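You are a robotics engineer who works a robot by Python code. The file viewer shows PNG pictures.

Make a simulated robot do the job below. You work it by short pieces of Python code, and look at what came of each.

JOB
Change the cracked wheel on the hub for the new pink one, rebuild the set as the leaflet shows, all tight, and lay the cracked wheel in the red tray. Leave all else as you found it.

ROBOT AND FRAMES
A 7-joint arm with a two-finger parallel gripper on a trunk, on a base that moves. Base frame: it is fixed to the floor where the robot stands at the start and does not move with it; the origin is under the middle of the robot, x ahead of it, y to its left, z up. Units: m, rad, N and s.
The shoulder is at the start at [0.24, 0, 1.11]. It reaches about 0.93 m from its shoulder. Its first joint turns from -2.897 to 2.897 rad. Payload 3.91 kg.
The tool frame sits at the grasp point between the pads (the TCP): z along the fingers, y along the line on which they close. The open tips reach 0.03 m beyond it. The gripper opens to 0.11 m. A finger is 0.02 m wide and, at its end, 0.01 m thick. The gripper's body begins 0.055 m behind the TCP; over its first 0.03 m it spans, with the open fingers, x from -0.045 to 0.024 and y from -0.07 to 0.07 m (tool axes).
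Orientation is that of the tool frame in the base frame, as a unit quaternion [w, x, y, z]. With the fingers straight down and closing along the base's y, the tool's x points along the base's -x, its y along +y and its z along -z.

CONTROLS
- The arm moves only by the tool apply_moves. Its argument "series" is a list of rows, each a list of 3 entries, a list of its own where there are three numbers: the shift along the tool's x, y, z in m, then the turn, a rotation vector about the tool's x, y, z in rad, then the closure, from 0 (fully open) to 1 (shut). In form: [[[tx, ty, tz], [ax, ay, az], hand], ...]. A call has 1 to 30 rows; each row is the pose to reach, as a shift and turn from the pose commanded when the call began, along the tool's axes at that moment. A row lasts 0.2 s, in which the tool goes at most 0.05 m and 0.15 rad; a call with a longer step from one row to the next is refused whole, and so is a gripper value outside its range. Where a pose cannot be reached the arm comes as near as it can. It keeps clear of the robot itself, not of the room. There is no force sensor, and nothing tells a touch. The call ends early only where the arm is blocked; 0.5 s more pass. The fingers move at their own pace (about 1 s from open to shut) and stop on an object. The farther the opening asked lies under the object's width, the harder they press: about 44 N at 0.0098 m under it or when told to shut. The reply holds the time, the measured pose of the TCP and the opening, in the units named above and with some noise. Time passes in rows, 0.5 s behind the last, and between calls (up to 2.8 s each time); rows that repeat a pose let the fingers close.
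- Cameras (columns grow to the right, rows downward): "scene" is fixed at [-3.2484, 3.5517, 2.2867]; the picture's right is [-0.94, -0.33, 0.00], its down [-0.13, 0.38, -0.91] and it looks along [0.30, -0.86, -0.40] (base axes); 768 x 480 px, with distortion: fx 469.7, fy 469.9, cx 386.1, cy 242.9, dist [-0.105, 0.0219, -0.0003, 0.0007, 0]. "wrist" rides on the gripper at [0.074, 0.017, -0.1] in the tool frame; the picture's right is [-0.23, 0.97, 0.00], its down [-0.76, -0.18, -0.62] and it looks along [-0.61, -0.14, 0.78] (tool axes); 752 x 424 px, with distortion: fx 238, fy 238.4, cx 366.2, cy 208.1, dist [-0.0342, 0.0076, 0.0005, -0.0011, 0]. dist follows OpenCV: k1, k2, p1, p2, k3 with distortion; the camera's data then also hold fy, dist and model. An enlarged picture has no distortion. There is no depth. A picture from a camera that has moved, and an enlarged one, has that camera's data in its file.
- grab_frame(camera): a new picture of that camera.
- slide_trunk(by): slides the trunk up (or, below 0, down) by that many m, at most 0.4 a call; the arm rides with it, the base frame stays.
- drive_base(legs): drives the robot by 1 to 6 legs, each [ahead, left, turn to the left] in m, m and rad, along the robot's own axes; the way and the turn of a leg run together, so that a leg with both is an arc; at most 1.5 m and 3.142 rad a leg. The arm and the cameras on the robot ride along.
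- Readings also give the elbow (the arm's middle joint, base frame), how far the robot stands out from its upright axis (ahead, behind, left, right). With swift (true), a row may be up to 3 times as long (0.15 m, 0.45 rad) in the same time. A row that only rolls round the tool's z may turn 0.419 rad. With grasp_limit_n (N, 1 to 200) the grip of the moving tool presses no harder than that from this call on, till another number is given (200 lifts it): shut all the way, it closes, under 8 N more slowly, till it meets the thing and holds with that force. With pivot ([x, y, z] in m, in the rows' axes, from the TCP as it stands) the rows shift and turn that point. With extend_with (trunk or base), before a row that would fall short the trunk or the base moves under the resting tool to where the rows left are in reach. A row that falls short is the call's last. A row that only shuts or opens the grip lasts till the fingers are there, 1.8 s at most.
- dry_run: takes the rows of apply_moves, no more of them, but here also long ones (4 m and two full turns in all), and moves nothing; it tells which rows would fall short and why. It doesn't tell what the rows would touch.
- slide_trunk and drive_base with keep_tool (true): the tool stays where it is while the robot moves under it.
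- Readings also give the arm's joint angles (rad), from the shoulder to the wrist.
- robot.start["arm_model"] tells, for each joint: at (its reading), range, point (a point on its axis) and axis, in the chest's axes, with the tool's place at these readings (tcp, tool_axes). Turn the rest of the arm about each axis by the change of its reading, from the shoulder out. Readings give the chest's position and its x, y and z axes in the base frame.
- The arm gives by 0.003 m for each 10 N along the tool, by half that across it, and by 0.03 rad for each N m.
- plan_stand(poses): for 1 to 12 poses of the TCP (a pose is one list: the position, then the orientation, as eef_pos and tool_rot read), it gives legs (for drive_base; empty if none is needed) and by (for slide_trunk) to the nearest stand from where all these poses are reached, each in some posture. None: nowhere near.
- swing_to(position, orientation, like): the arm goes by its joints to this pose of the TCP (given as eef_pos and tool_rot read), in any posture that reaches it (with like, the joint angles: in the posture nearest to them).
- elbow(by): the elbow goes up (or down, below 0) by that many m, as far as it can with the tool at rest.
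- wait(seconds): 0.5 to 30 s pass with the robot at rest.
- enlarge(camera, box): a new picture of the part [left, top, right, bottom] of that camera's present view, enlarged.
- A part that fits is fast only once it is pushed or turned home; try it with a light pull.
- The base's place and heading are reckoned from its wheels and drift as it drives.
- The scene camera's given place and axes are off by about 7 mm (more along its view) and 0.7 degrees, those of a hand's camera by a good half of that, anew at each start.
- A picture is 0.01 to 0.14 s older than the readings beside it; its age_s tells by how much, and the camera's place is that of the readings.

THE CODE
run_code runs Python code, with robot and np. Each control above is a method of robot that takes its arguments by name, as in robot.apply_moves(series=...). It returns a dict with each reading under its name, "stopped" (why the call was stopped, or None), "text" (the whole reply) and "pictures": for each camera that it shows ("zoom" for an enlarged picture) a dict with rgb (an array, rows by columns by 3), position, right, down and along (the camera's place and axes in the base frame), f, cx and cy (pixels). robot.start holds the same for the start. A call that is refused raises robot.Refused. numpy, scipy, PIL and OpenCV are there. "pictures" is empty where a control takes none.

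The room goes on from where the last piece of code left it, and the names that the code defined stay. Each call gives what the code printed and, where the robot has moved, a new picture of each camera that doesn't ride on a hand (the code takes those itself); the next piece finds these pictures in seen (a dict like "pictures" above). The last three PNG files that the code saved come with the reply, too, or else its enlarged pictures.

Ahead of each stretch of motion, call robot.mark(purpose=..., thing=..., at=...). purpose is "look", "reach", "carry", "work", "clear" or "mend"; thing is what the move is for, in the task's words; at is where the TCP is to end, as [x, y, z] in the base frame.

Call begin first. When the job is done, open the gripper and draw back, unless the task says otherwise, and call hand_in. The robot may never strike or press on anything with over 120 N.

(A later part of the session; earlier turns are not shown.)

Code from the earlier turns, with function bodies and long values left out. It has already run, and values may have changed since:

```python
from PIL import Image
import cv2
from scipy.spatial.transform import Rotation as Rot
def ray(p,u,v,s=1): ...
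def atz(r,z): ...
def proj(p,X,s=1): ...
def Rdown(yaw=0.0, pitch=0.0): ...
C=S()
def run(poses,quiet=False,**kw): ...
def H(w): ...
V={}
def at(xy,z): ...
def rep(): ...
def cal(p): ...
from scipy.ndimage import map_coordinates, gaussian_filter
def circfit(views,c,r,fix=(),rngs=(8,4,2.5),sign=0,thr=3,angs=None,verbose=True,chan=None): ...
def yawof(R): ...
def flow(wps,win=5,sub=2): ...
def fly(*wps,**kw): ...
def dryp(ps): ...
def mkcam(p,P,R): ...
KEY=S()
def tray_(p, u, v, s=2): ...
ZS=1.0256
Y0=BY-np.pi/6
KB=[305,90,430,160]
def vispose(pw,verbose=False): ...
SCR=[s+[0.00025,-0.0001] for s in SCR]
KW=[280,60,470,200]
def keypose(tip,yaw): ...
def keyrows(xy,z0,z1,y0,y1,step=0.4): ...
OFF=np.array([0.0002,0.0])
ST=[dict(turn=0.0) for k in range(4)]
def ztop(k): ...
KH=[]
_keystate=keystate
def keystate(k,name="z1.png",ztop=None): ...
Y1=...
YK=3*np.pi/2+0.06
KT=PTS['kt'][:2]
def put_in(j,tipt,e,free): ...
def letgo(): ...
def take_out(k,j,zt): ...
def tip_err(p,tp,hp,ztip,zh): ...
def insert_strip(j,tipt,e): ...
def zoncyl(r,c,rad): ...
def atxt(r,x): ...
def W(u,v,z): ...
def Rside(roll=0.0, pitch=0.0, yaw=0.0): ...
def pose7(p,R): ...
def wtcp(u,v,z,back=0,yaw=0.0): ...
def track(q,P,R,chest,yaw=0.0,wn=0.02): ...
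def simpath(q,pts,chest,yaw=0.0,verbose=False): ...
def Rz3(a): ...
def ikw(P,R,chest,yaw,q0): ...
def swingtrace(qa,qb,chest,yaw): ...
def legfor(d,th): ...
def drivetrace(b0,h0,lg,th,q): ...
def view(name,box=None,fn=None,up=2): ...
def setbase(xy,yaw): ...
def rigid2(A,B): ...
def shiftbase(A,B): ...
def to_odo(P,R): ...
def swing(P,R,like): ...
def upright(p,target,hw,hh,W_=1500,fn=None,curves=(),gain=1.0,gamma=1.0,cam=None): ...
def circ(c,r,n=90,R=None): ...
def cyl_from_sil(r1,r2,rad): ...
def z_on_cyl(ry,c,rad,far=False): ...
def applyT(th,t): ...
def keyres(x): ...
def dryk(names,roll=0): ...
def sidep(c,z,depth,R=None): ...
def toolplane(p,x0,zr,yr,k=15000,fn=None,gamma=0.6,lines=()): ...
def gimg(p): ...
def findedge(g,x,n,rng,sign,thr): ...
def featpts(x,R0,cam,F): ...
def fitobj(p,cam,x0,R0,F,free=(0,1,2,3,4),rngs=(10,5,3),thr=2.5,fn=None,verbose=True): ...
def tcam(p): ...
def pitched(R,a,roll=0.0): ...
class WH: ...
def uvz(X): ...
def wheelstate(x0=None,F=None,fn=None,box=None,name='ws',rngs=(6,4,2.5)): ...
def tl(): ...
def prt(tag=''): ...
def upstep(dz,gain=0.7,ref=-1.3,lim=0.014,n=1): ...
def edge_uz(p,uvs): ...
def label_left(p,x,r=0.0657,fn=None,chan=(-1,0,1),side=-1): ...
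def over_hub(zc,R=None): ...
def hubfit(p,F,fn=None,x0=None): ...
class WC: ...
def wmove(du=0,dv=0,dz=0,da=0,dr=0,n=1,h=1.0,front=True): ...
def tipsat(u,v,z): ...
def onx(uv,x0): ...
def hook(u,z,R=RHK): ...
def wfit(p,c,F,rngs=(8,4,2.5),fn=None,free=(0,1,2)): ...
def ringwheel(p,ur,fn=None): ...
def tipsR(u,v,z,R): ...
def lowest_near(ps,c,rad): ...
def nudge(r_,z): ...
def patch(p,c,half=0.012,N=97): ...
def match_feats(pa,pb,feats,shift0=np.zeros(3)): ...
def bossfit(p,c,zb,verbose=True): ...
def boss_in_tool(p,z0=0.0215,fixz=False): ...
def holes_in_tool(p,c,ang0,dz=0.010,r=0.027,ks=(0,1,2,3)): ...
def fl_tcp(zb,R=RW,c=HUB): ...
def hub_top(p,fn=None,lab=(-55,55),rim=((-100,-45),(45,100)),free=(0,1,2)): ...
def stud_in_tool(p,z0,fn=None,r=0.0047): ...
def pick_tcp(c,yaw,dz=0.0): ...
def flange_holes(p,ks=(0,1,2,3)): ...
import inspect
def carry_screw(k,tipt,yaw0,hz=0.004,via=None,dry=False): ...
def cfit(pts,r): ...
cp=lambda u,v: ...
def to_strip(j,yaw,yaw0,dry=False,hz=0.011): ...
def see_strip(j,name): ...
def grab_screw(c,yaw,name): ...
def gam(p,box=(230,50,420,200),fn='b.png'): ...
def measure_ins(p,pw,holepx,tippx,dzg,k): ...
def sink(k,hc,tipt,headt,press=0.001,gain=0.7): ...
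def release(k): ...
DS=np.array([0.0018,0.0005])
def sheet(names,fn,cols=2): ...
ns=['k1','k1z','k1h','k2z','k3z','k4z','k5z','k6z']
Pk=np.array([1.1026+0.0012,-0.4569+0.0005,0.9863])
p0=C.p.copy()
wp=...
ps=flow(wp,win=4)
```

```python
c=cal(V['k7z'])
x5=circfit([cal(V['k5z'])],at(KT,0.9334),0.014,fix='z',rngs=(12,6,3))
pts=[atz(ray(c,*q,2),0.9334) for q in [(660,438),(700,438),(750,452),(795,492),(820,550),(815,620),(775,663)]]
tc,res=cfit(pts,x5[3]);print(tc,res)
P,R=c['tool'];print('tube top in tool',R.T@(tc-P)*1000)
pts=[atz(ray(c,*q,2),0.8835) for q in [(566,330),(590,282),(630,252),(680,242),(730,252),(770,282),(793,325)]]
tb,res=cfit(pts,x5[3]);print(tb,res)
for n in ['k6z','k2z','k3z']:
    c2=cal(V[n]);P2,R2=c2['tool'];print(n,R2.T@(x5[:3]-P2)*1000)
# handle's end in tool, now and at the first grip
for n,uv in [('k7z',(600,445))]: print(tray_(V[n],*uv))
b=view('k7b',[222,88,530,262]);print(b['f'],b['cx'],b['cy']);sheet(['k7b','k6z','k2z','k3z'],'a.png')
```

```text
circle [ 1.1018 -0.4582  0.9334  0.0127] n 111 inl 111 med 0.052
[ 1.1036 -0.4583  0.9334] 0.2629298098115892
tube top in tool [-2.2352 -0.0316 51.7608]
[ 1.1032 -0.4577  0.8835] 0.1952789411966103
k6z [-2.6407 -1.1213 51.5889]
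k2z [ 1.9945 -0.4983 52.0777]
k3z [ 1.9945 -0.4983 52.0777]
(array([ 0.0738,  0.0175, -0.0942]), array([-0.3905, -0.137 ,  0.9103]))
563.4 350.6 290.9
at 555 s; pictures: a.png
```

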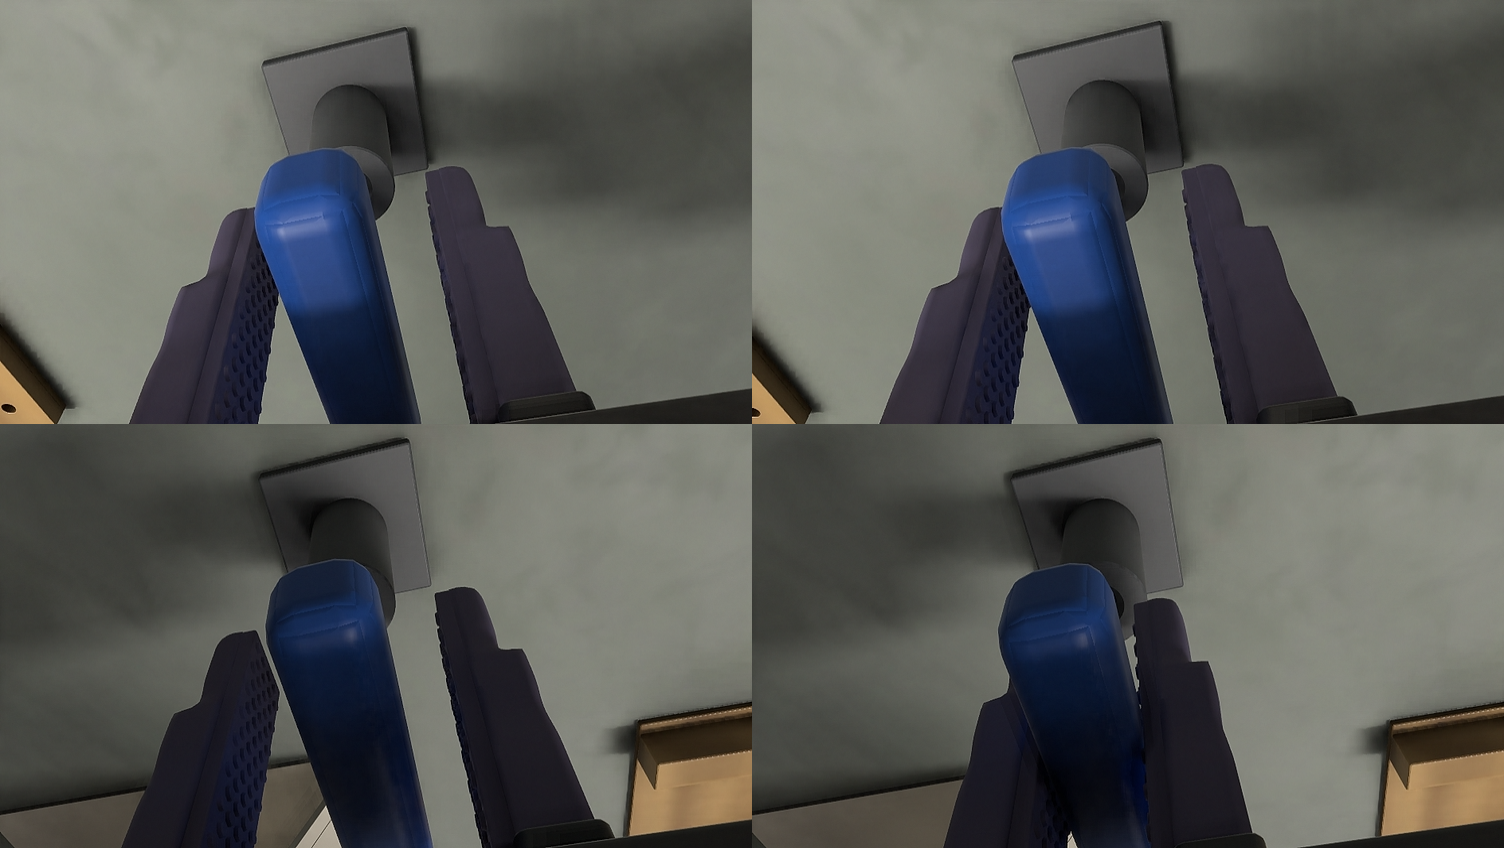

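```python
P=C.p+C.R@np.array([-0.0014,0,0])
run([(P,C.R,H(0.03)),(P,C.R,1.0)]);rep();view('k8b',[222,88,530,262],'b.png')
robot.mark(purpose="carry",thing="hex key",at=(P+[0,0,0.075]).tolist())
fly((P+[0,0,0.075],None,None,0.02));rep()
p=view('k8z',[330,115,410,160],'a.png')
```

```text
t 555.8 cmd [ 1.1039 -0.4578  0.9863] dp mm [-4.2 -4.2 -1.3] dr [ 0.    -0.003 -0.002] w 0.017 q [-0.176, 1.754, 1.724, 1.278, 1.354, 1.478, -2.698] cz 1.1552
FK [ 1.1032 -0.4578  0.9854] err mm [-0.65 -0.03 -0.89] rot mrad [ 0.4 -3.9  1. ] w 0.017 q [-0.176  1.754  1.724  1.278  1.354  1.478 -2.698] [0.4414, -0.1942, 1.1552]
rows 6
t 557.5 cmd [ 1.1039 -0.4578  1.0613] dp mm [-4.7 -4.2  0.4] dr [ 0.    -0.003 -0.002] w 0.017 q [-0.169, 1.843, 1.641, 1.227, 1.295, 1.597, -2.674] cz 1.1523
FK [ 1.1034 -0.4571  1.0612] err mm [-0.52  0.7  -0.12] rot mrad [ 1.3 -3.7  3. ] w 0.017 q [-0.169  1.843  1.641  1.227  1.295  1.597 -2.674] [0.4418, -0.194, 1.1523]
at 558 s; pictures: scene, b.png, a.png
```

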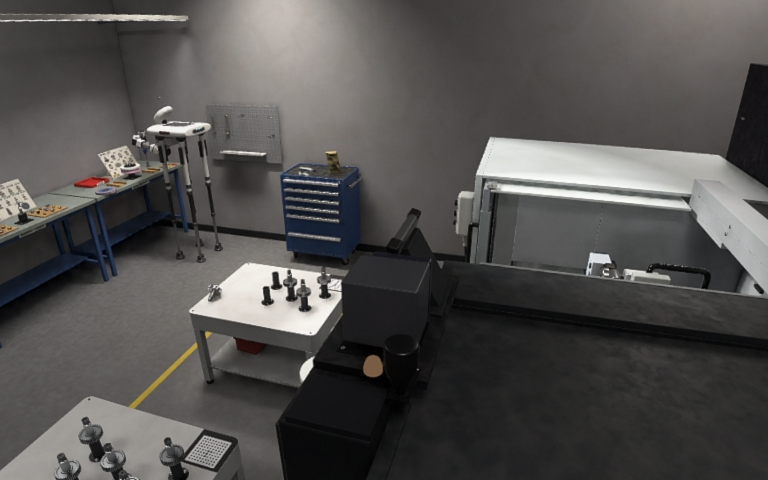

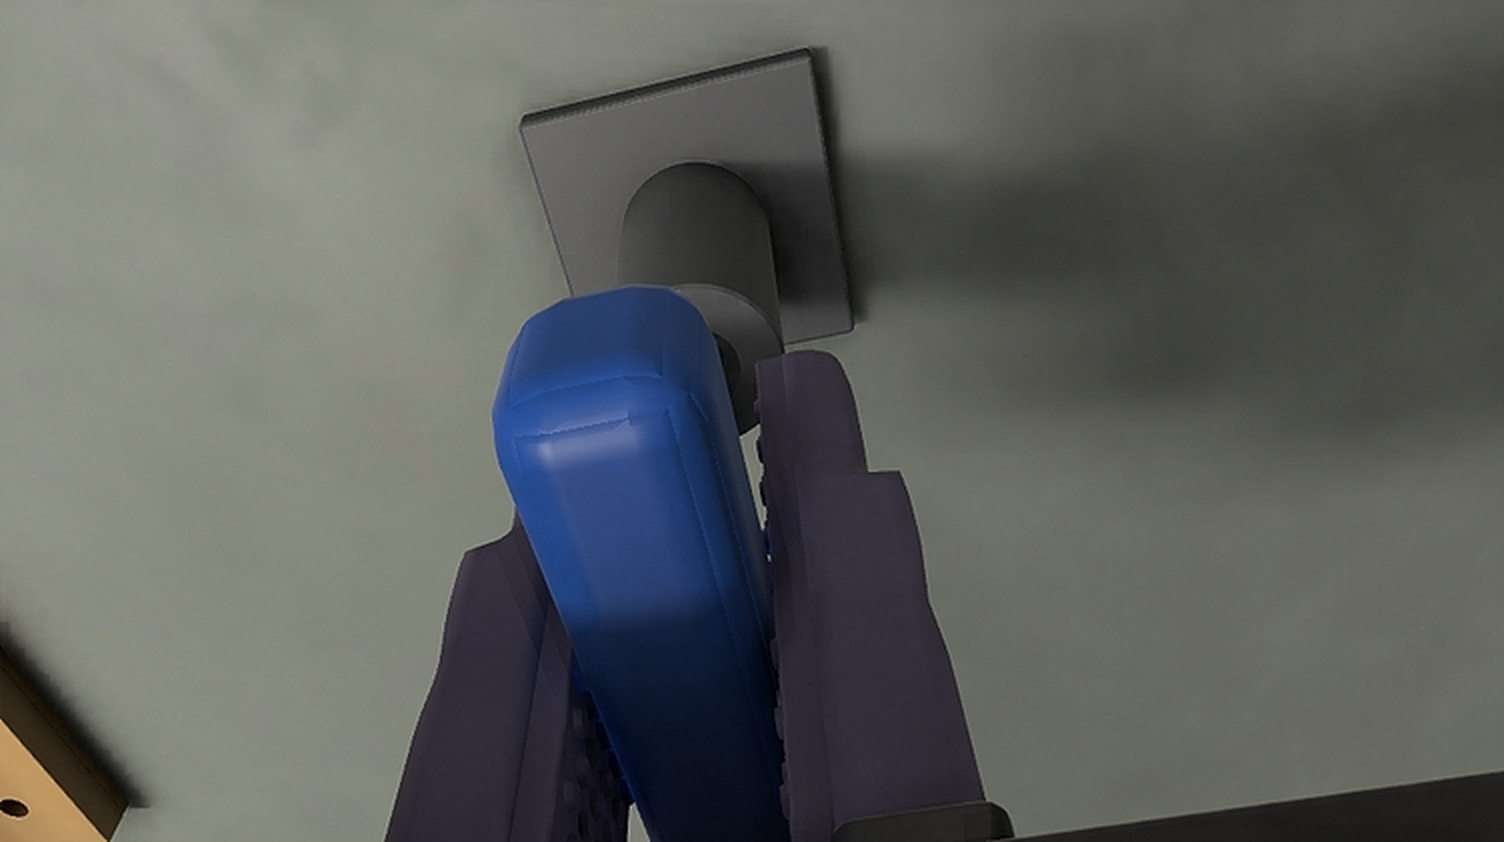

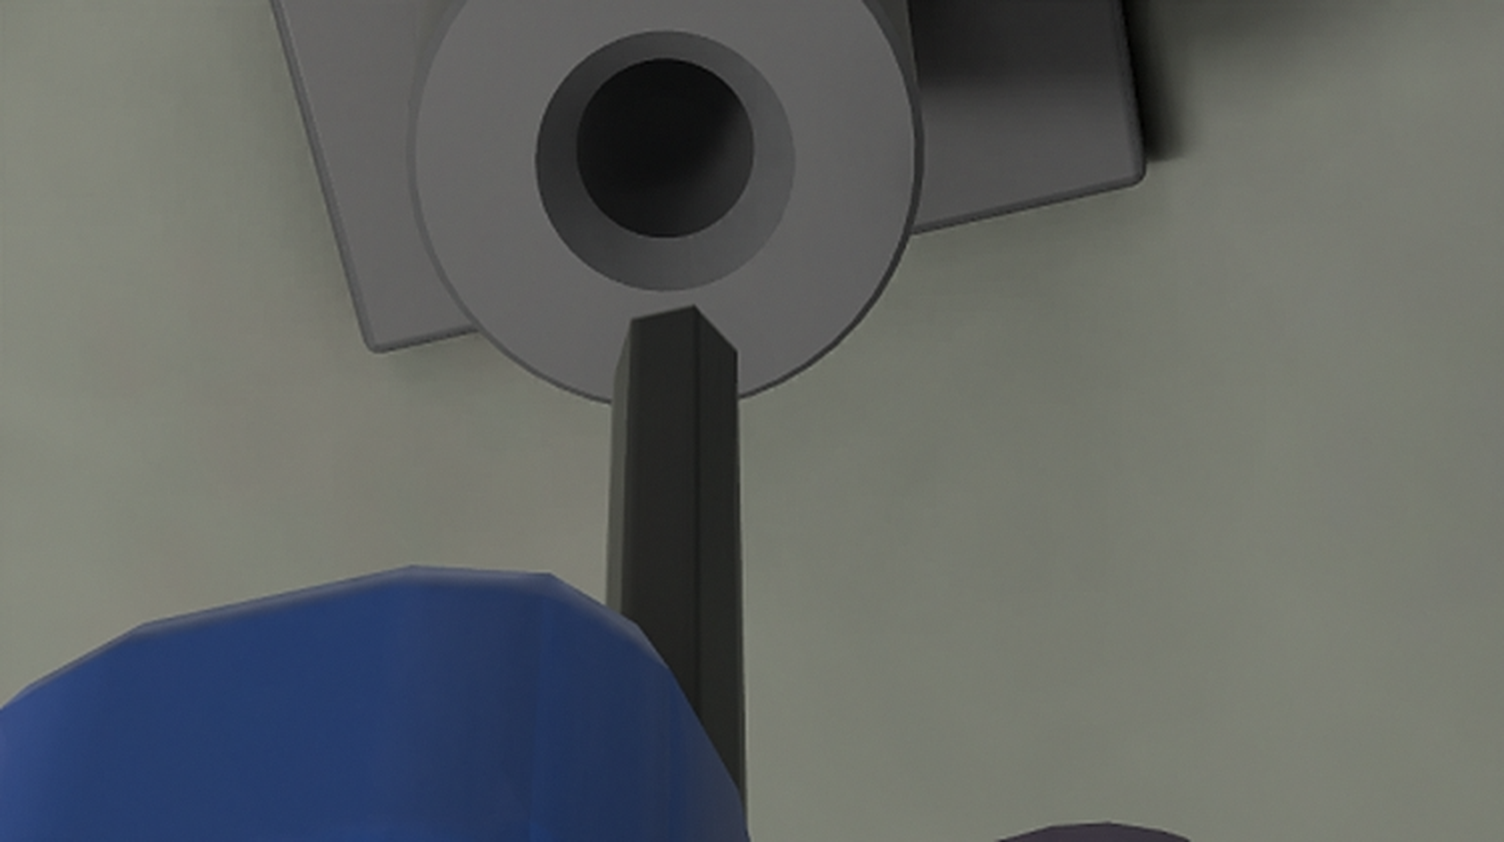

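```python
p=V['k8z']
vs=np.array([atz(tray_(p,*q),0.1000) for q in [(614,372),(633,320),(694,305),(738,352)]]);print(vs*1000)
ctr=0.5*(vs[0]+vs[3]);ctr2=vs[0]+vs[2]-vs[1];ctr3=vs[1]+vs[3]-vs[2];kc=(ctr+ctr2+ctr3)/3;print(kc*1000)
print([round(float(np.degrees(np.arctan2(*(v-kc)[[1,0]]))),1) for v in vs],np.linalg.norm(vs-kc,axis=1)*1000)
x=circfit([cal(p)],at([1.1036,-0.458],0.9334),0.0064,fix='z',rngs=(12,6,3))
x=circfit([cal(V['k4z'])],at(KT,0.9334),0.0064,fix='z',rngs=(12,6,3))
x=circfit([cal(V['k5z'])],at(KT,0.9334),0.0064,fix='z',rngs=(12,6,3))
def hexang(p,cam,c,show=None):
    g=gimg(p).mean(2) if 0 else gimg(p)
    best=[]
    A=np.radians(np.arange(0,60,1.0))
    for a in A:
        sc=0
        for ap in (0.0026,):
            ph=np.radians(np.linspace(-27,27,13));th=(a+np.pi/6+np.arange(6)[:,None]*np.pi/3)   # flat normals
            an=th+ph;r=ap/np.cos(ph)+0*an;z=-(0.0033-r)
            N=np.stack([np.cos(th)+0*an,np.sin(th)+0*an,0*an],-1).reshape(-1,3)
            X=c+np.stack([r*np.cos(an),r*np.sin(an),z],-1).reshape(-1,3)
            u1=proj(cam,X+N*0.00012);u0=proj(cam,X-N*0.00012)
            f=lambda u:np.stack([map_coordinates(g[...,k],[u[:,1],u[:,0]],order=1) for k in range(3)],1)
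            sc+=np.sqrt(np.linalg.norm(f(u1)-f(u0),axis=1)).mean()
        best.append(sc)
    best=np.array(best);h=(best*np.exp(6j*A)).sum()
    return A[best.argmax()],(np.angle(h)/6)%(np.pi/3),best.max()/best.mean()
def headfit(p,xy,z,rng=14):
    return circfit([cal(p)],at(xy,z),0.0033,fix='zr',rngs=(rng,5,2),sign=1,thr=10,verbose=False)[:3]
def headfit2(p,xy,z):
    x=circfit([cal(p)],at(xy,z),0.0033,fix='zr',rngs=(12,5,2),sign=1,thr=10,verbose=False)[:3];return x
tiles=[]
def patch(p,cam,c,s=0.006,n=300,ang=None):
    u=np.linspace(-s,s,n);X=np.stack(np.meshgrid(u,-u),-1).reshape(-1,2);uv=proj(cam,np.c_[X+c[:2],np.full(len(X),c[2]-0.0003)])
    im=cv2.remap(np.ascontiguousarray(p['rgb']),uv[:,0].reshape(n,n).astype(np.float32),uv[:,1].reshape(n,n).astype(np.float32),cv2.INTER_CUBIC)
    im=np.clip((im/255.)**0.7*255,0,255).astype(np.uint8)
    if ang is not None:
        for i in range(6):
            a=ang+i*np.pi/3;cv2.circle(im,(int(n/2+0.003/s*n/2*np.cos(a)),int(n/2-0.003/s*n/2*np.sin(a))),2,(255,0,0),-1)
    return im
for n,k,z in [('h0d',0,1.0305),('h1w',0,1.0305),('h1d',1,1.0305),('h2w',1,1.0305),('h2d',2,1.0305),('h3w',2,1.0305),('h3d',3,1.0305),(KH[0][3],0,1.0256),(KH[0][3],2,1.0256)]:
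    p=V[n] if isinstance(n,str) else n;c=headfit(p,SCR[k],z);a=hexang(p,cal(p),c);print(k,c.round(4),np.degrees(a[:2]).round(1),round(a[2],2));tiles.append(patch(p,cal(p),c,ang=a[0]))
tiles.append(tiles[0]*0)
Image.fromarray(np.vstack([np.hstack(tiles[:5]),np.hstack(tiles[5:])])).save('a.png')
```

```text
[[  0.1759  -2.8657 100.    ]
 [  2.3231  -1.4765 100.    ]
 [  2.3846   1.3506 100.    ]
 [ -0.1622   2.8139 100.    ]]
[  0.0068  -0.0259 100.    ]
[-86.6, -32.1, 30.1, 93.4] [2.8448 2.7331 2.7475 2.8448]
circle [ 1.1031 -0.4574  0.9334  0.0065] n 120 inl 120 med 0.011
circle [ 1.102  -0.4561  0.9334  0.0065] n 115 inl 115 med 0.013
circle [ 1.1018 -0.458   0.9334  0.0065] n 99 inl 99 med 0.011
0 [ 0.9349 -0.0168  1.0305] [51.  48.8] 1.08
0 [ 0.9351 -0.0172  1.0305] [38.  38.9] 1.26
1 [ 0.8975 -0.0195  1.0305] [51.  51.1] 1.35
1 [ 0.8973 -0.0203  1.0305] [51.  50.6] 1.21
2 [ 0.8996 -0.0572  1.0305] [53.  53.3] 1.28
2 [ 0.8998 -0.0577  1.0305] [52.  52.7] 1.2
3 [ 0.9369 -0.0549  1.0305] [30.  17.7] 1.03
0 [ 0.9368 -0.018   1.0256] [21.  27.1] 1.12
2 [ 0.8999 -0.0595  1.0256] [53. 52.] 1.25
at 558 s; pictures: a.png
```

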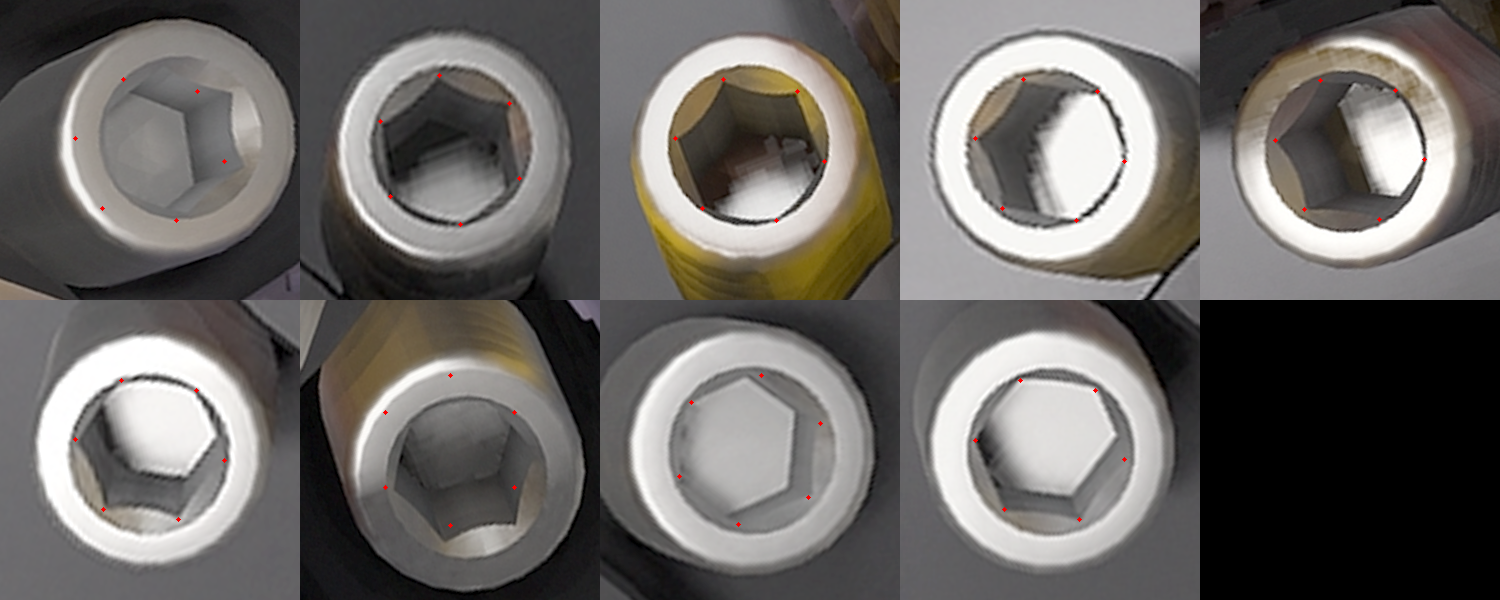

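```python
def hexfit(p,xy,z,span=0.0016,cam=None):
    """centre (by the chamfer ring and the head's rim) and vertex angle of a socket"""
    cam=cal(p) if cam is None else cam;g=gimg(p);an=np.linspace(0,2*np.pi,72,endpoint=False);N=np.c_[np.cos(an),np.sin(an),0*an]
    f=lambda u:np.stack([map_coordinates(g[...,k],[u[:,1],u[:,0]],order=1) for k in range(3)],1)
    def sc(c):
        s=0
        for r in (0.0033,0.0046):
            s+=np.sqrt(np.linalg.norm(f(proj(cam,c+N*(r+0.00012)))-f(proj(cam,c+N*(r-0.00012))),axis=1)).mean()
        return s
    c=at(xy,z)
    for sp,st in ((span,0.0002),(0.0002,0.00005)):
        G=[c+[a,b,0] for a in np.arange(-sp,sp+1e-9,st) for b in np.arange(-sp,sp+1e-9,st)];c=G[int(np.argmax([sc(q) for q in G]))]
    a=hexang(p,cam,c);return c,a
tiles=[]
for n,k,z in [('h0d',0,1.0305),('h1w',0,1.0305),('h3d',3,1.0305),('h3c',3,1.0305),(KH[0][3],0,1.0256)]:
    p=V[n] if isinstance(n,str) else n;c,a=hexfit(p,SCR[k],z,0.002);print(k,c.round(4),np.degrees(a[:2]).round(1),round(a[2],2));tiles.append(patch(p,cal(p),c,ang=a[1]))
Image.fromarray(np.hstack(tiles)).save('a.png')
for h in KH: print(h[0],round(h[1],2),(h[4][0]*1000).round(1),round(yawof(h[4][3]),3))
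```

```text
0 [ 0.9359 -0.0164  1.0305] [38. 36.] 1.36
0 [ 0.9351 -0.0172  1.0305] [39. 39.] 1.25
3 [ 0.9376 -0.0558  1.0305] [14.  13.6] 1.36
3 [ 0.9357 -0.0555  1.0305] [14.  14.1] 1.31
0 [ 0.9367 -0.018   1.0256] [24.  27.7] 1.08
3 0.0 [-0.3  0.8  1.5] -0.502
3 0.0 [-0.2 -0.3 -3.5] -0.308
3 5.8 [-0.4 -0.3 -2.7] -0.892
3 5.8 [ 0.2 -0.7  2.1] 0.09
3 5.8 [ 0.1  0.  -2. ] 0.296
3 5.8 [ 0.3  0.3 -3.5] 0.391
3 11.04 [-0.1 -0.  -2. ] -0.883
3 11.04 [ 0.5 -0.1  2.2] 0.091
3 11.04 [ 0.2 -0.1 -3.6] 0.287
3 16.27 [-0.4 -0.  -1.1] -0.885
3 16.27 [-0.6  0.4  1.3] 0.092
3 16.27 [ 0.1 -0.  -3.6] 0.289
3 21.51 [-0.3  0.1 -0.3] -0.886
3 21.51 [0.4 0.1 1.7] 0.09
3 21.51 [ 0.   0.  -3.6] 0.29
3 26.74 [-0.3 -0.4  0.3] -0.886
at 558 s; pictures: a.png
```

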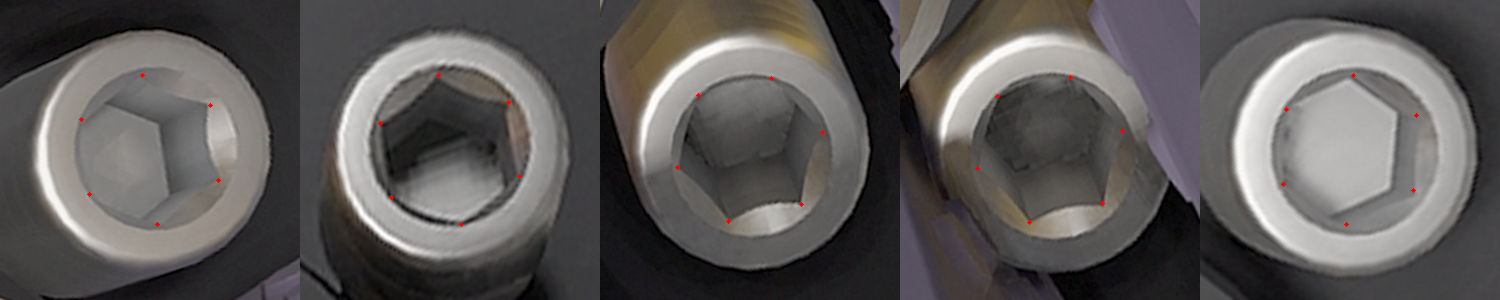

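```python
KEY.tip=np.array([0.0,0.0,0.0997]);OFF=np.array([0.0006,0.0001]);DZ=0.0017
HEX={0:np.radians(38.5),1:np.radians(51),2:np.radians(53),3:np.radians(14)}
def yawfor(k,ymax=5.40):
    y=HEX[k]-np.pi/6;return y+np.floor((ymax-0.04-y)/(np.pi/3))*np.pi/3
print([round(yawfor(k),3) for k in range(4)])
KEY.yaw=yawfor(3)+0.04
Ph,Rh=keypose(at(SCR[3]+OFF,ztop(3)+DZ+0.0025),KEY.yaw)
robot.mark(purpose="carry",thing="hex key",at=Ph.tolist())
ps=flow([(np.array([1.06,-0.40,1.10]),None,None,0.04),(np.array([0.975,-0.25,1.15]),Rdown(4.85),None,0.047),(at(Ph,1.155),Rh,None,0.04),(Ph+[0,0,0.006],None,None,0.012),(Ph,None,None,0.005)],win=4)
dryp(ps);print([ (q[0]+q[1]@KEY.tip).round(3).tolist() for q in ps])
run(ps);rep()
e,cm,P,R=keystate(3,'a.png',ztop(3))
KT2=[340,110,404,146];view('kt',KT2,'b.png')
```

```text
[np.float64(4.337), np.float64(4.555), np.float64(4.59), np.float64(4.957)]
every row is in reach
[[1.097, -0.449, 0.967], [1.082, -0.429, 0.981], [1.064, -0.404, 0.996], [1.044, -0.372, 1.01], [1.023, -0.334, 1.022], [1.002, -0.297, 1.035], [0.982, -0.259, 1.046], [0.969, -0.221, 1.051], [0.962, -0.182, 1.052], [0.955, -0.143, 1.053], [0.947, -0.104, 1.054], [0.941, -0.07, 1.054], [0.938, -0.056, 1.048], [0.938, -0.056, 1.04], [0.938, -0.056, 1.035], [0.938, -0.056, 1.034]]
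t 561.0 cmd [ 0.9379 -0.0555  1.1335] dp mm [-2.5 -3.9 -0.7] dr [ 0.004  0.002 -0.008] w 0.017 q [-1.372, 1.868, 1.262, 1.974, 1.175, 1.728, -2.522] cz 1.1544
FK [ 0.9372 -0.0559  1.1335] err mm [-0.65 -0.37 -0.01] rot mrad [ 4.6  1.8 -0.4] w 0.017 q [-1.372  1.868  1.262  1.974  1.175  1.728 -2.522] [0.4405, -0.1948, 1.1544]
tip-screw mm [-0.6  -0.12  4.37] cmd [0.6 0.1 4.2] corr [-0.36 -0.31  0.18] rot err [ 4.6  1.8 -0.4] q7 -2.522 w 0.017
at 561 s; pictures: scene, a.png, b.png
```

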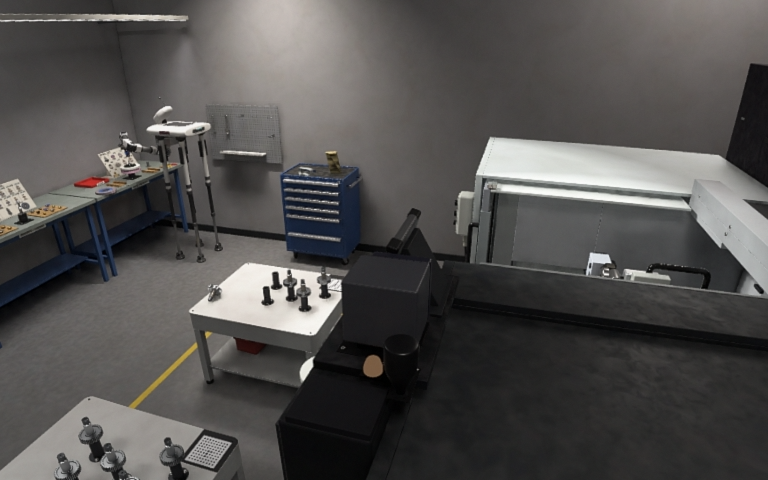

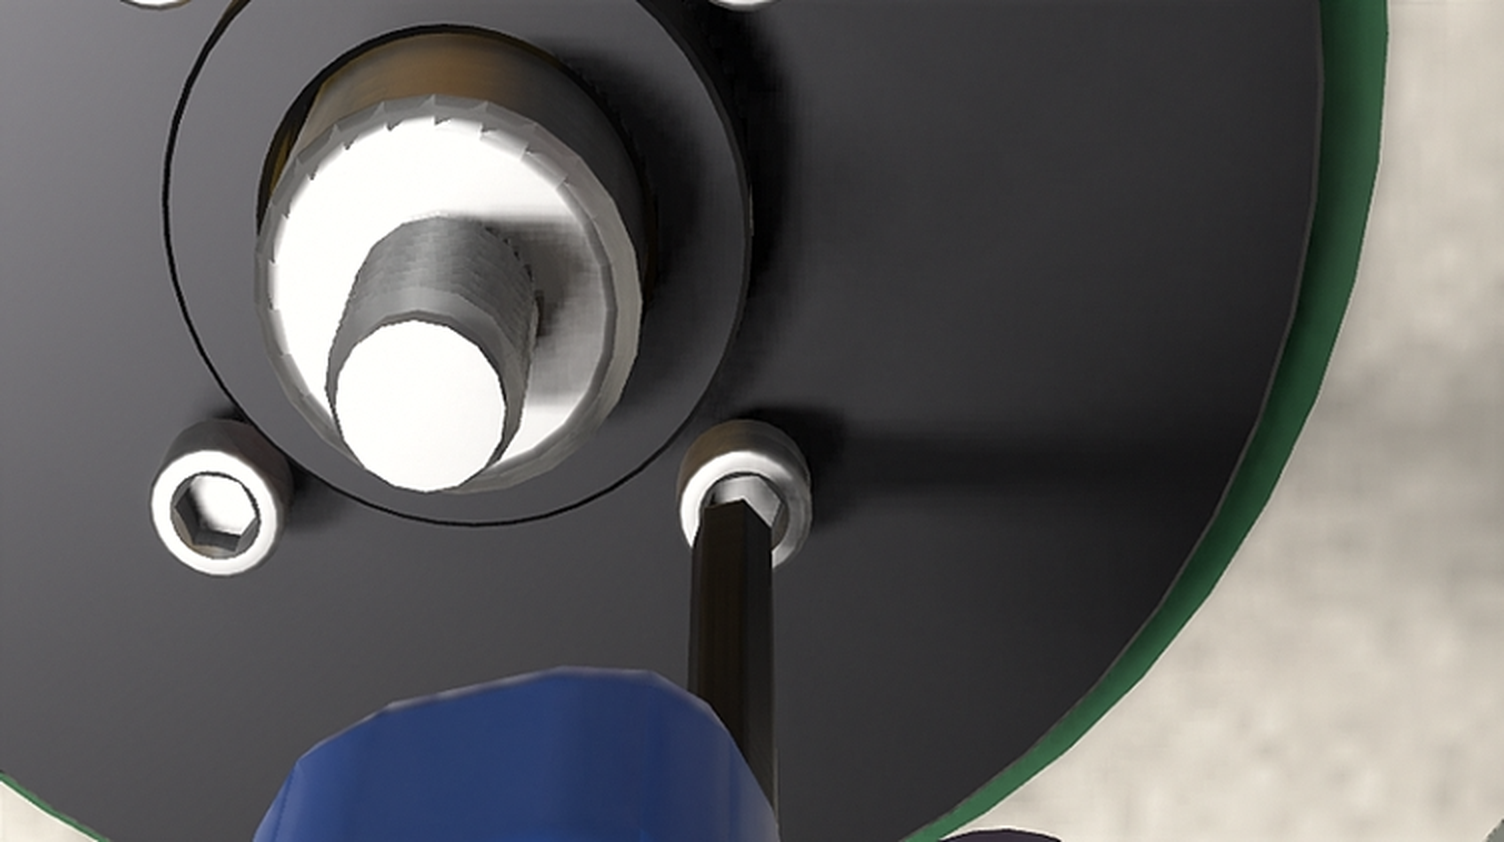

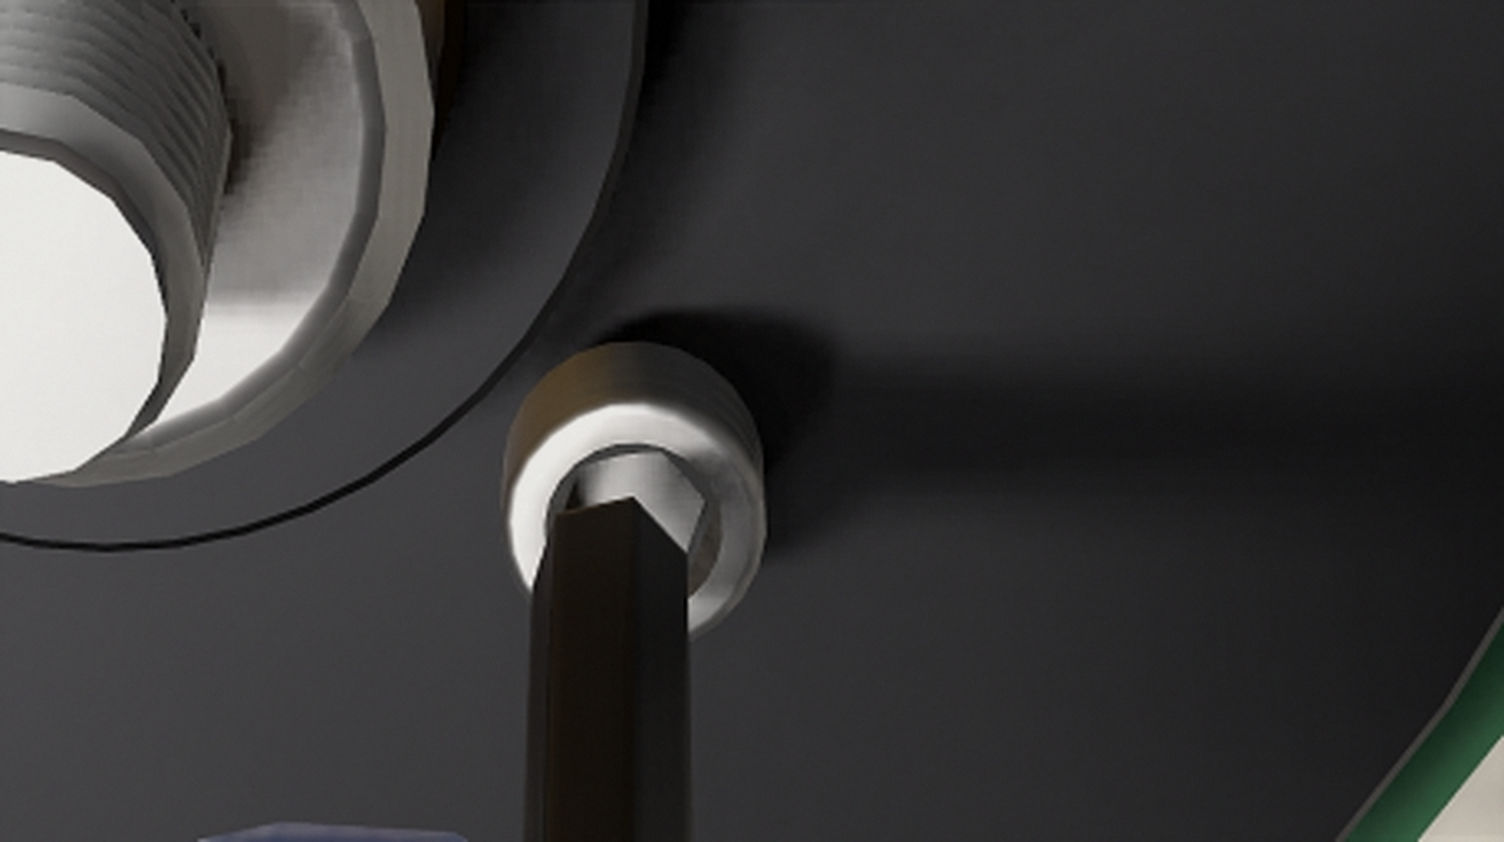

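```python
p=V['kt']
vs=np.array([atz(tray_(p,*q),KEY.tip[2]) for q in [(555,515),(633,497),(688,553)]]);kc=vs[0]+vs[2]-vs[1];print(kc*1000)
def viscam(p,P,R): return mkcam(p,P,R)
cam=viscam(p,P,R)
sc=atz(ray(cam,634,531,2),ztop(3));print('socket',(sc[:2]-SCR[3])*1000,'e',(P+R@kc-sc)*1000)
cam=viscam(V['kz'],P,R)
c,a=hexfit(V['kz'],SCR[2],ztop(2),cam=cam);print((c[:2]-SCR[2])*1000,np.degrees(a[:2]))
c,a=hexfit(V['kz'],SCR[3],ztop(3),cam=cam);print((c[:2]-SCR[3])*1000,np.degrees(a[:2]))
```

```text
[ 0.0308 -0.012  99.7   ]
socket [ 0.2321 -0.2428] e [-0.8516  0.1505  4.3689]
[ 0.25 -0.15] [54.     54.2843]
[ 0.15 -0.2 ] [11.     14.1305]
at 561 s; pictures: none, as the robot has not moved
```

```python
SO=np.array([0.0002,-0.0002])
KH2=[]
def ks(k,name='a.png'):
    pw=view("kw",KW);pz=view("kz",KB,name)
    P,R,d=vispose(pw);tip=P+R@KEY.tip;tgt=at(SCR[k]+SO,ztop(k))
    e=tip-tgt;cm=C.p+C.R@KEY.tip-tgt;re=Rot.from_matrix(R@C.R.T).as_rotvec()
    print("S%d turns %.2f e"%(k,ST[k]['turn']/2/np.pi),(e*1000).round(2),"cmd",(cm*1000).round(2),"rot",(re*1000).round(1),"yaw %.3f q7"%KEY.yaw,C.q[6],"w",C.r['gripper_width'])
    KH2.append((k,ST[k]['turn'],KEY.yaw,pw,pz,e,cm,P,R));KEY.e,KEY.cm,KEY.re,KEY.P,KEY.R=e,cm,re,P,R
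    return e
def seatT(k,tw=0.2):
    e,cm=KEY.e,KEY.cm
    xy=SCR[k]+SO+(cm-e)[:2];KEY.dz=float(np.clip(cm[2]-e[2],-0.0005,0.0015));z=ztop(k)+KEY.dz
    seq=[(-0.0003,0),(-0.0022,0.15),(-0.004,0.4),(-0.0047,0.7),(-0.0047,1.0)]
    if e[2]>0.003: seq=[(0.0012,0)]+seq
    run([keypose(at(xy,z+dz),KEY.yaw-tw*f)+(1.0,) for dz,f in seq],quiet=True);KEY.yaw-=tw;KEY.xy=xy
    return ks(k)
ks(3)
robot.mark(purpose="work",thing="flange screw, with the hex key",at=(C.p-[0,0,0.012]).tolist())
e=seatT(3)
```

```text
S3 turns 4.00 e [-0.8   0.08  4.37] cmd [0.4 0.3 4.2] rot [ 4.6  1.8 -0.4] yaw 4.997 q7 -2.522 w 0.017
S3 turns 4.00 e [-0.21 -0.29 -3.6 ] cmd [ 1.2   0.22 -4.87] rot [ 3.7 -3.1  0.1] yaw 4.797 q7 -2.34 w 0.017
at 563 s; pictures: scene, a.png
```

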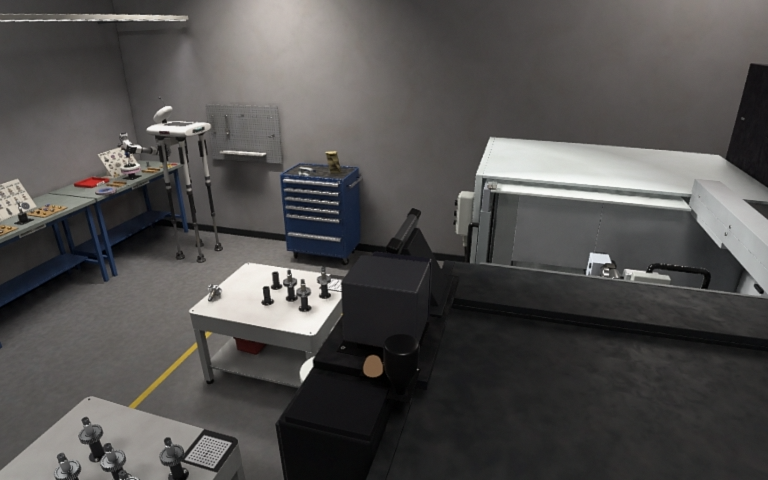

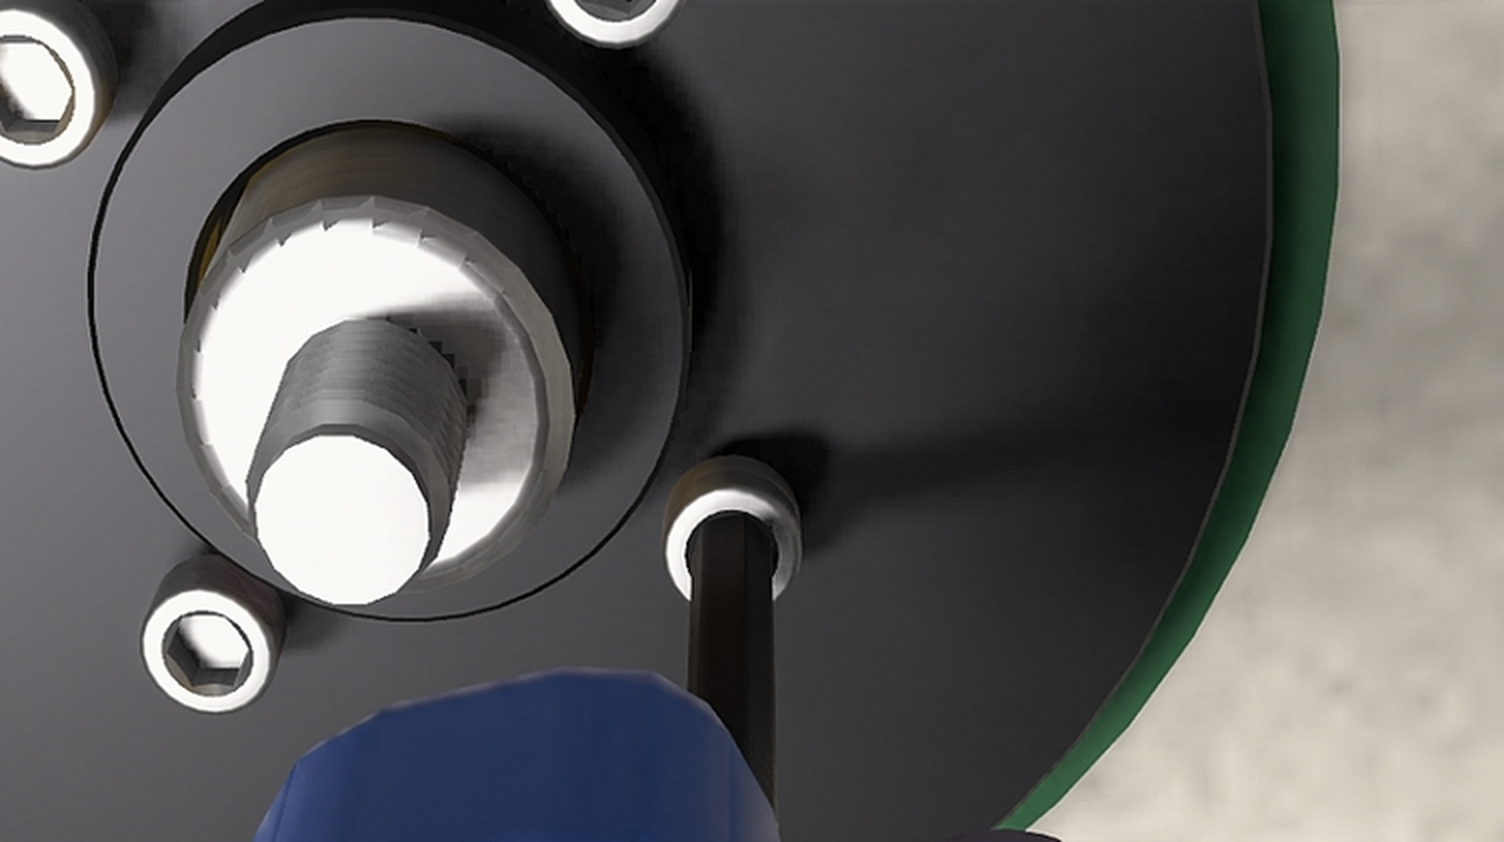

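```python
YE=-0.46;OFF=np.array([0.0006,0.0001])
ST[3]['turn']-=0.1
def turn_in(k,y1=YE,step=0.41):
    xy=0.5*(KEY.xy+SCR[k]+OFF);z=ztop(k)+KEY.dz;da=KEY.yaw-y1
    run(keyrows(xy,z-0.0046,z-0.0046-da/2/np.pi*0.001,KEY.yaw,y1,step),quiet=True)
    ST[k]['turn']-=da;KEY.yaw=y1;KEY.xy=xy
    return ks(k)
e=turn_in(3)
```

```text
S3 turns 3.15 e [ 0.17  0.02 -3.63] cmd [ 0.8   0.26 -4.77] rot [ 1.4 -6.6  2.7] yaw -0.460 q7 2.901 w 0.017
at 566 s; pictures: scene, a.png
```

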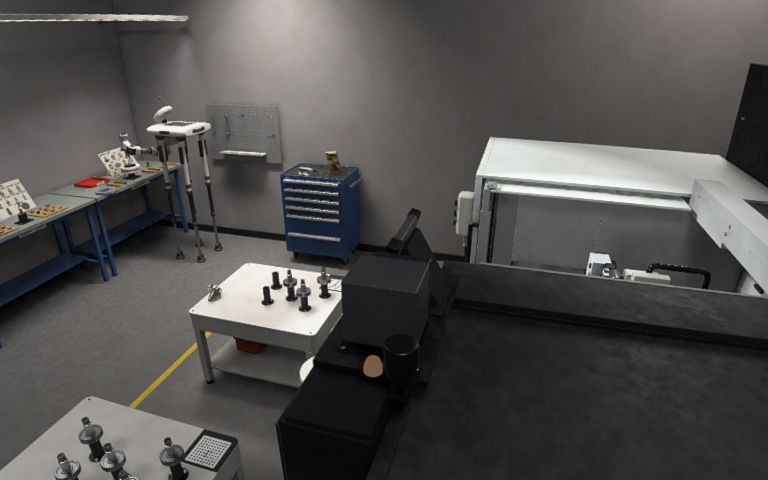

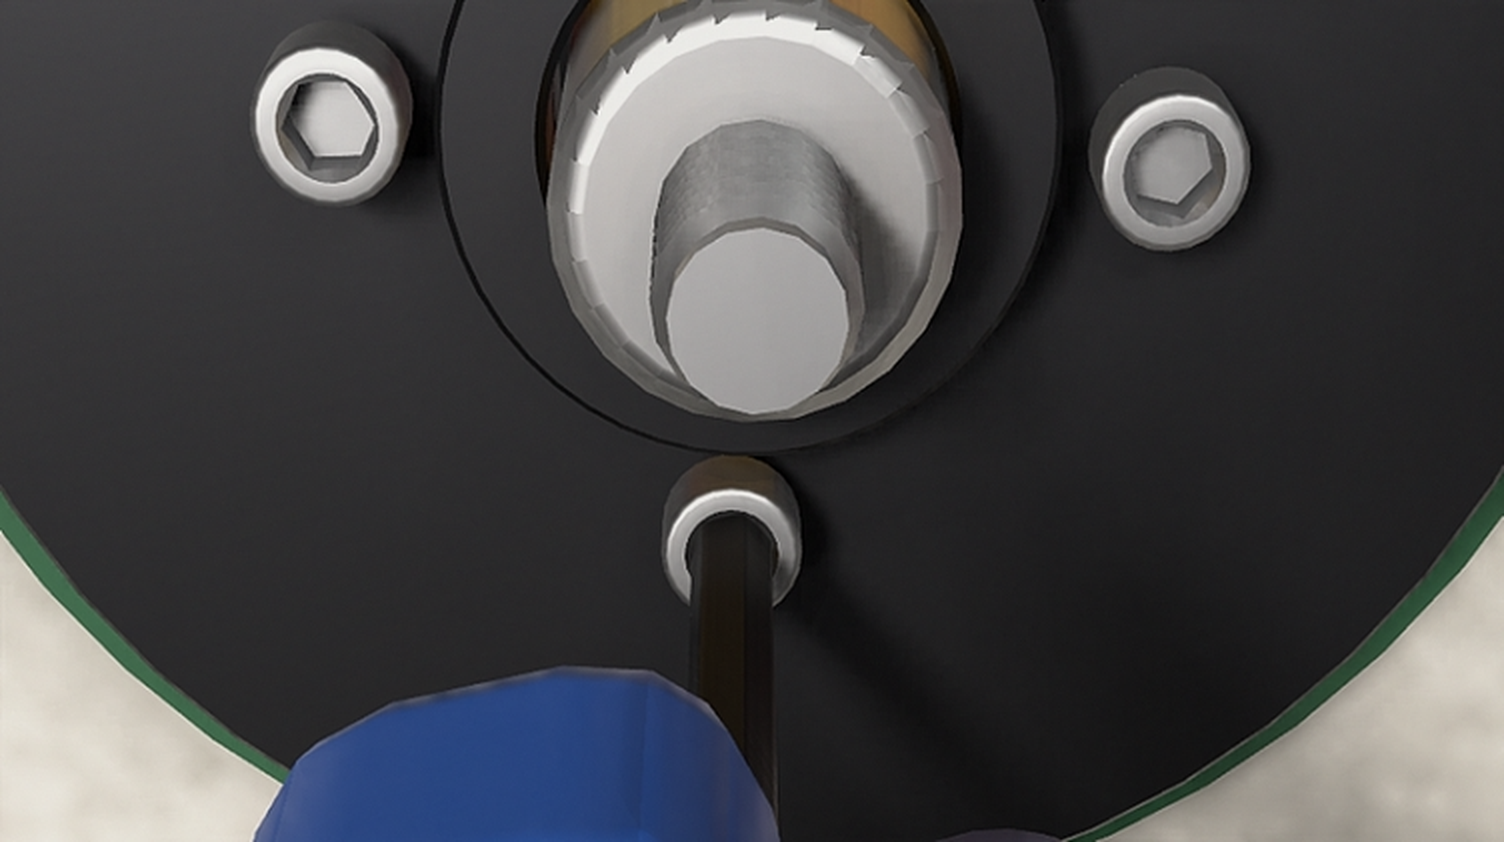

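```python
def reindexT(k,n=5):
    ya=KEY.yaw+n*np.pi/3+0.10;xy=SCR[k]+OFF;z=ztop(k)+KEY.dz
    ps=[keypose(at(xy if dz>0 else KEY.xy,z+dz),KEY.yaw+dy)+(1.0,) for dz,dy in ((0.0,0.04),(0.003,0.06))]+keyrows(xy,z+0.003,z+0.0018,KEY.yaw+0.06,ya,0.41)
    run(ps,quiet=True);KEY.yaw=ya
    return ks(k,'c.png')
def stroke(k,leave=1.0,n=5):
    reindexT(k,n);e=seatT(k)
    if e[2]>-0.0027: print('NOT SEATED');return False
    ST[k]['turn']-=0.1
    y1=max(YE,KEY.yaw-(ST[k]['turn']-leave))
    e=turn_in(k,y1)
    return abs(e[2]+0.0036)<0.0007 and abs(KEY.re[2])<0.015
for i in range(3):
    if not stroke(3): break
```

```text
S3 turns 3.15 e [-1.26  0.76  0.68] cmd [0.4  0.3  1.63] rot [-0.1 -0.7 -3.8] yaw 4.876 q7 -2.365 w 0.017
S3 turns 3.15 e [-0.27 -0.39 -3.64] cmd [ 1.66 -0.46 -3.75] rot [3.6 3.4 0.4] yaw 4.676 q7 -2.185 w 0.017
S3 turns 2.31 e [ 0.12  0.17 -3.55] cmd [ 1.03 -0.08 -3.65] rot [ 0.5 -6.2 -1.1] yaw -0.460 q7 2.894 w 0.017
S3 turns 2.31 e [-0.62  0.53  1.84] cmd [0.4  0.3  2.75] rot [-1.  -2.2 -5.1] yaw 4.876 q7 -2.358 w 0.017
S3 turns 2.31 e [-0.09 -0.14 -3.68] cmd [ 1.02 -0.23 -3.78] rot [-2.1 -0.1  1.2] yaw 4.676 q7 -2.175 w 0.017
S3 turns 1.48 e [ 0.03  0.2  -3.52] cmd [ 0.71  0.04 -3.68] rot [ 2.5 -6.7 -3.4] yaw -0.460 q7 2.904 w 0.017
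S3 turns 1.48 e [0.17 1.15 2.38] cmd [0.4  0.3  2.72] rot [-0.6 -4.  -4.2] yaw 4.876 q7 -2.372 w 0.017
S3 turns 1.48 e [-0.29 -0.24 -3.61] cmd [ 0.23 -0.85 -4.36] rot [ 2.4 -5.3  2.3] yaw 4.676 q7 -2.196 w 0.017
S3 turns 0.65 e [ 0.07  0.06 -3.62] cmd [ 0.31 -0.27 -4.26] rot [ 3.  -6.4  0.2] yaw -0.460 q7 2.892 w 0.017
at 589 s; pictures: scene, c.png, a.png
```

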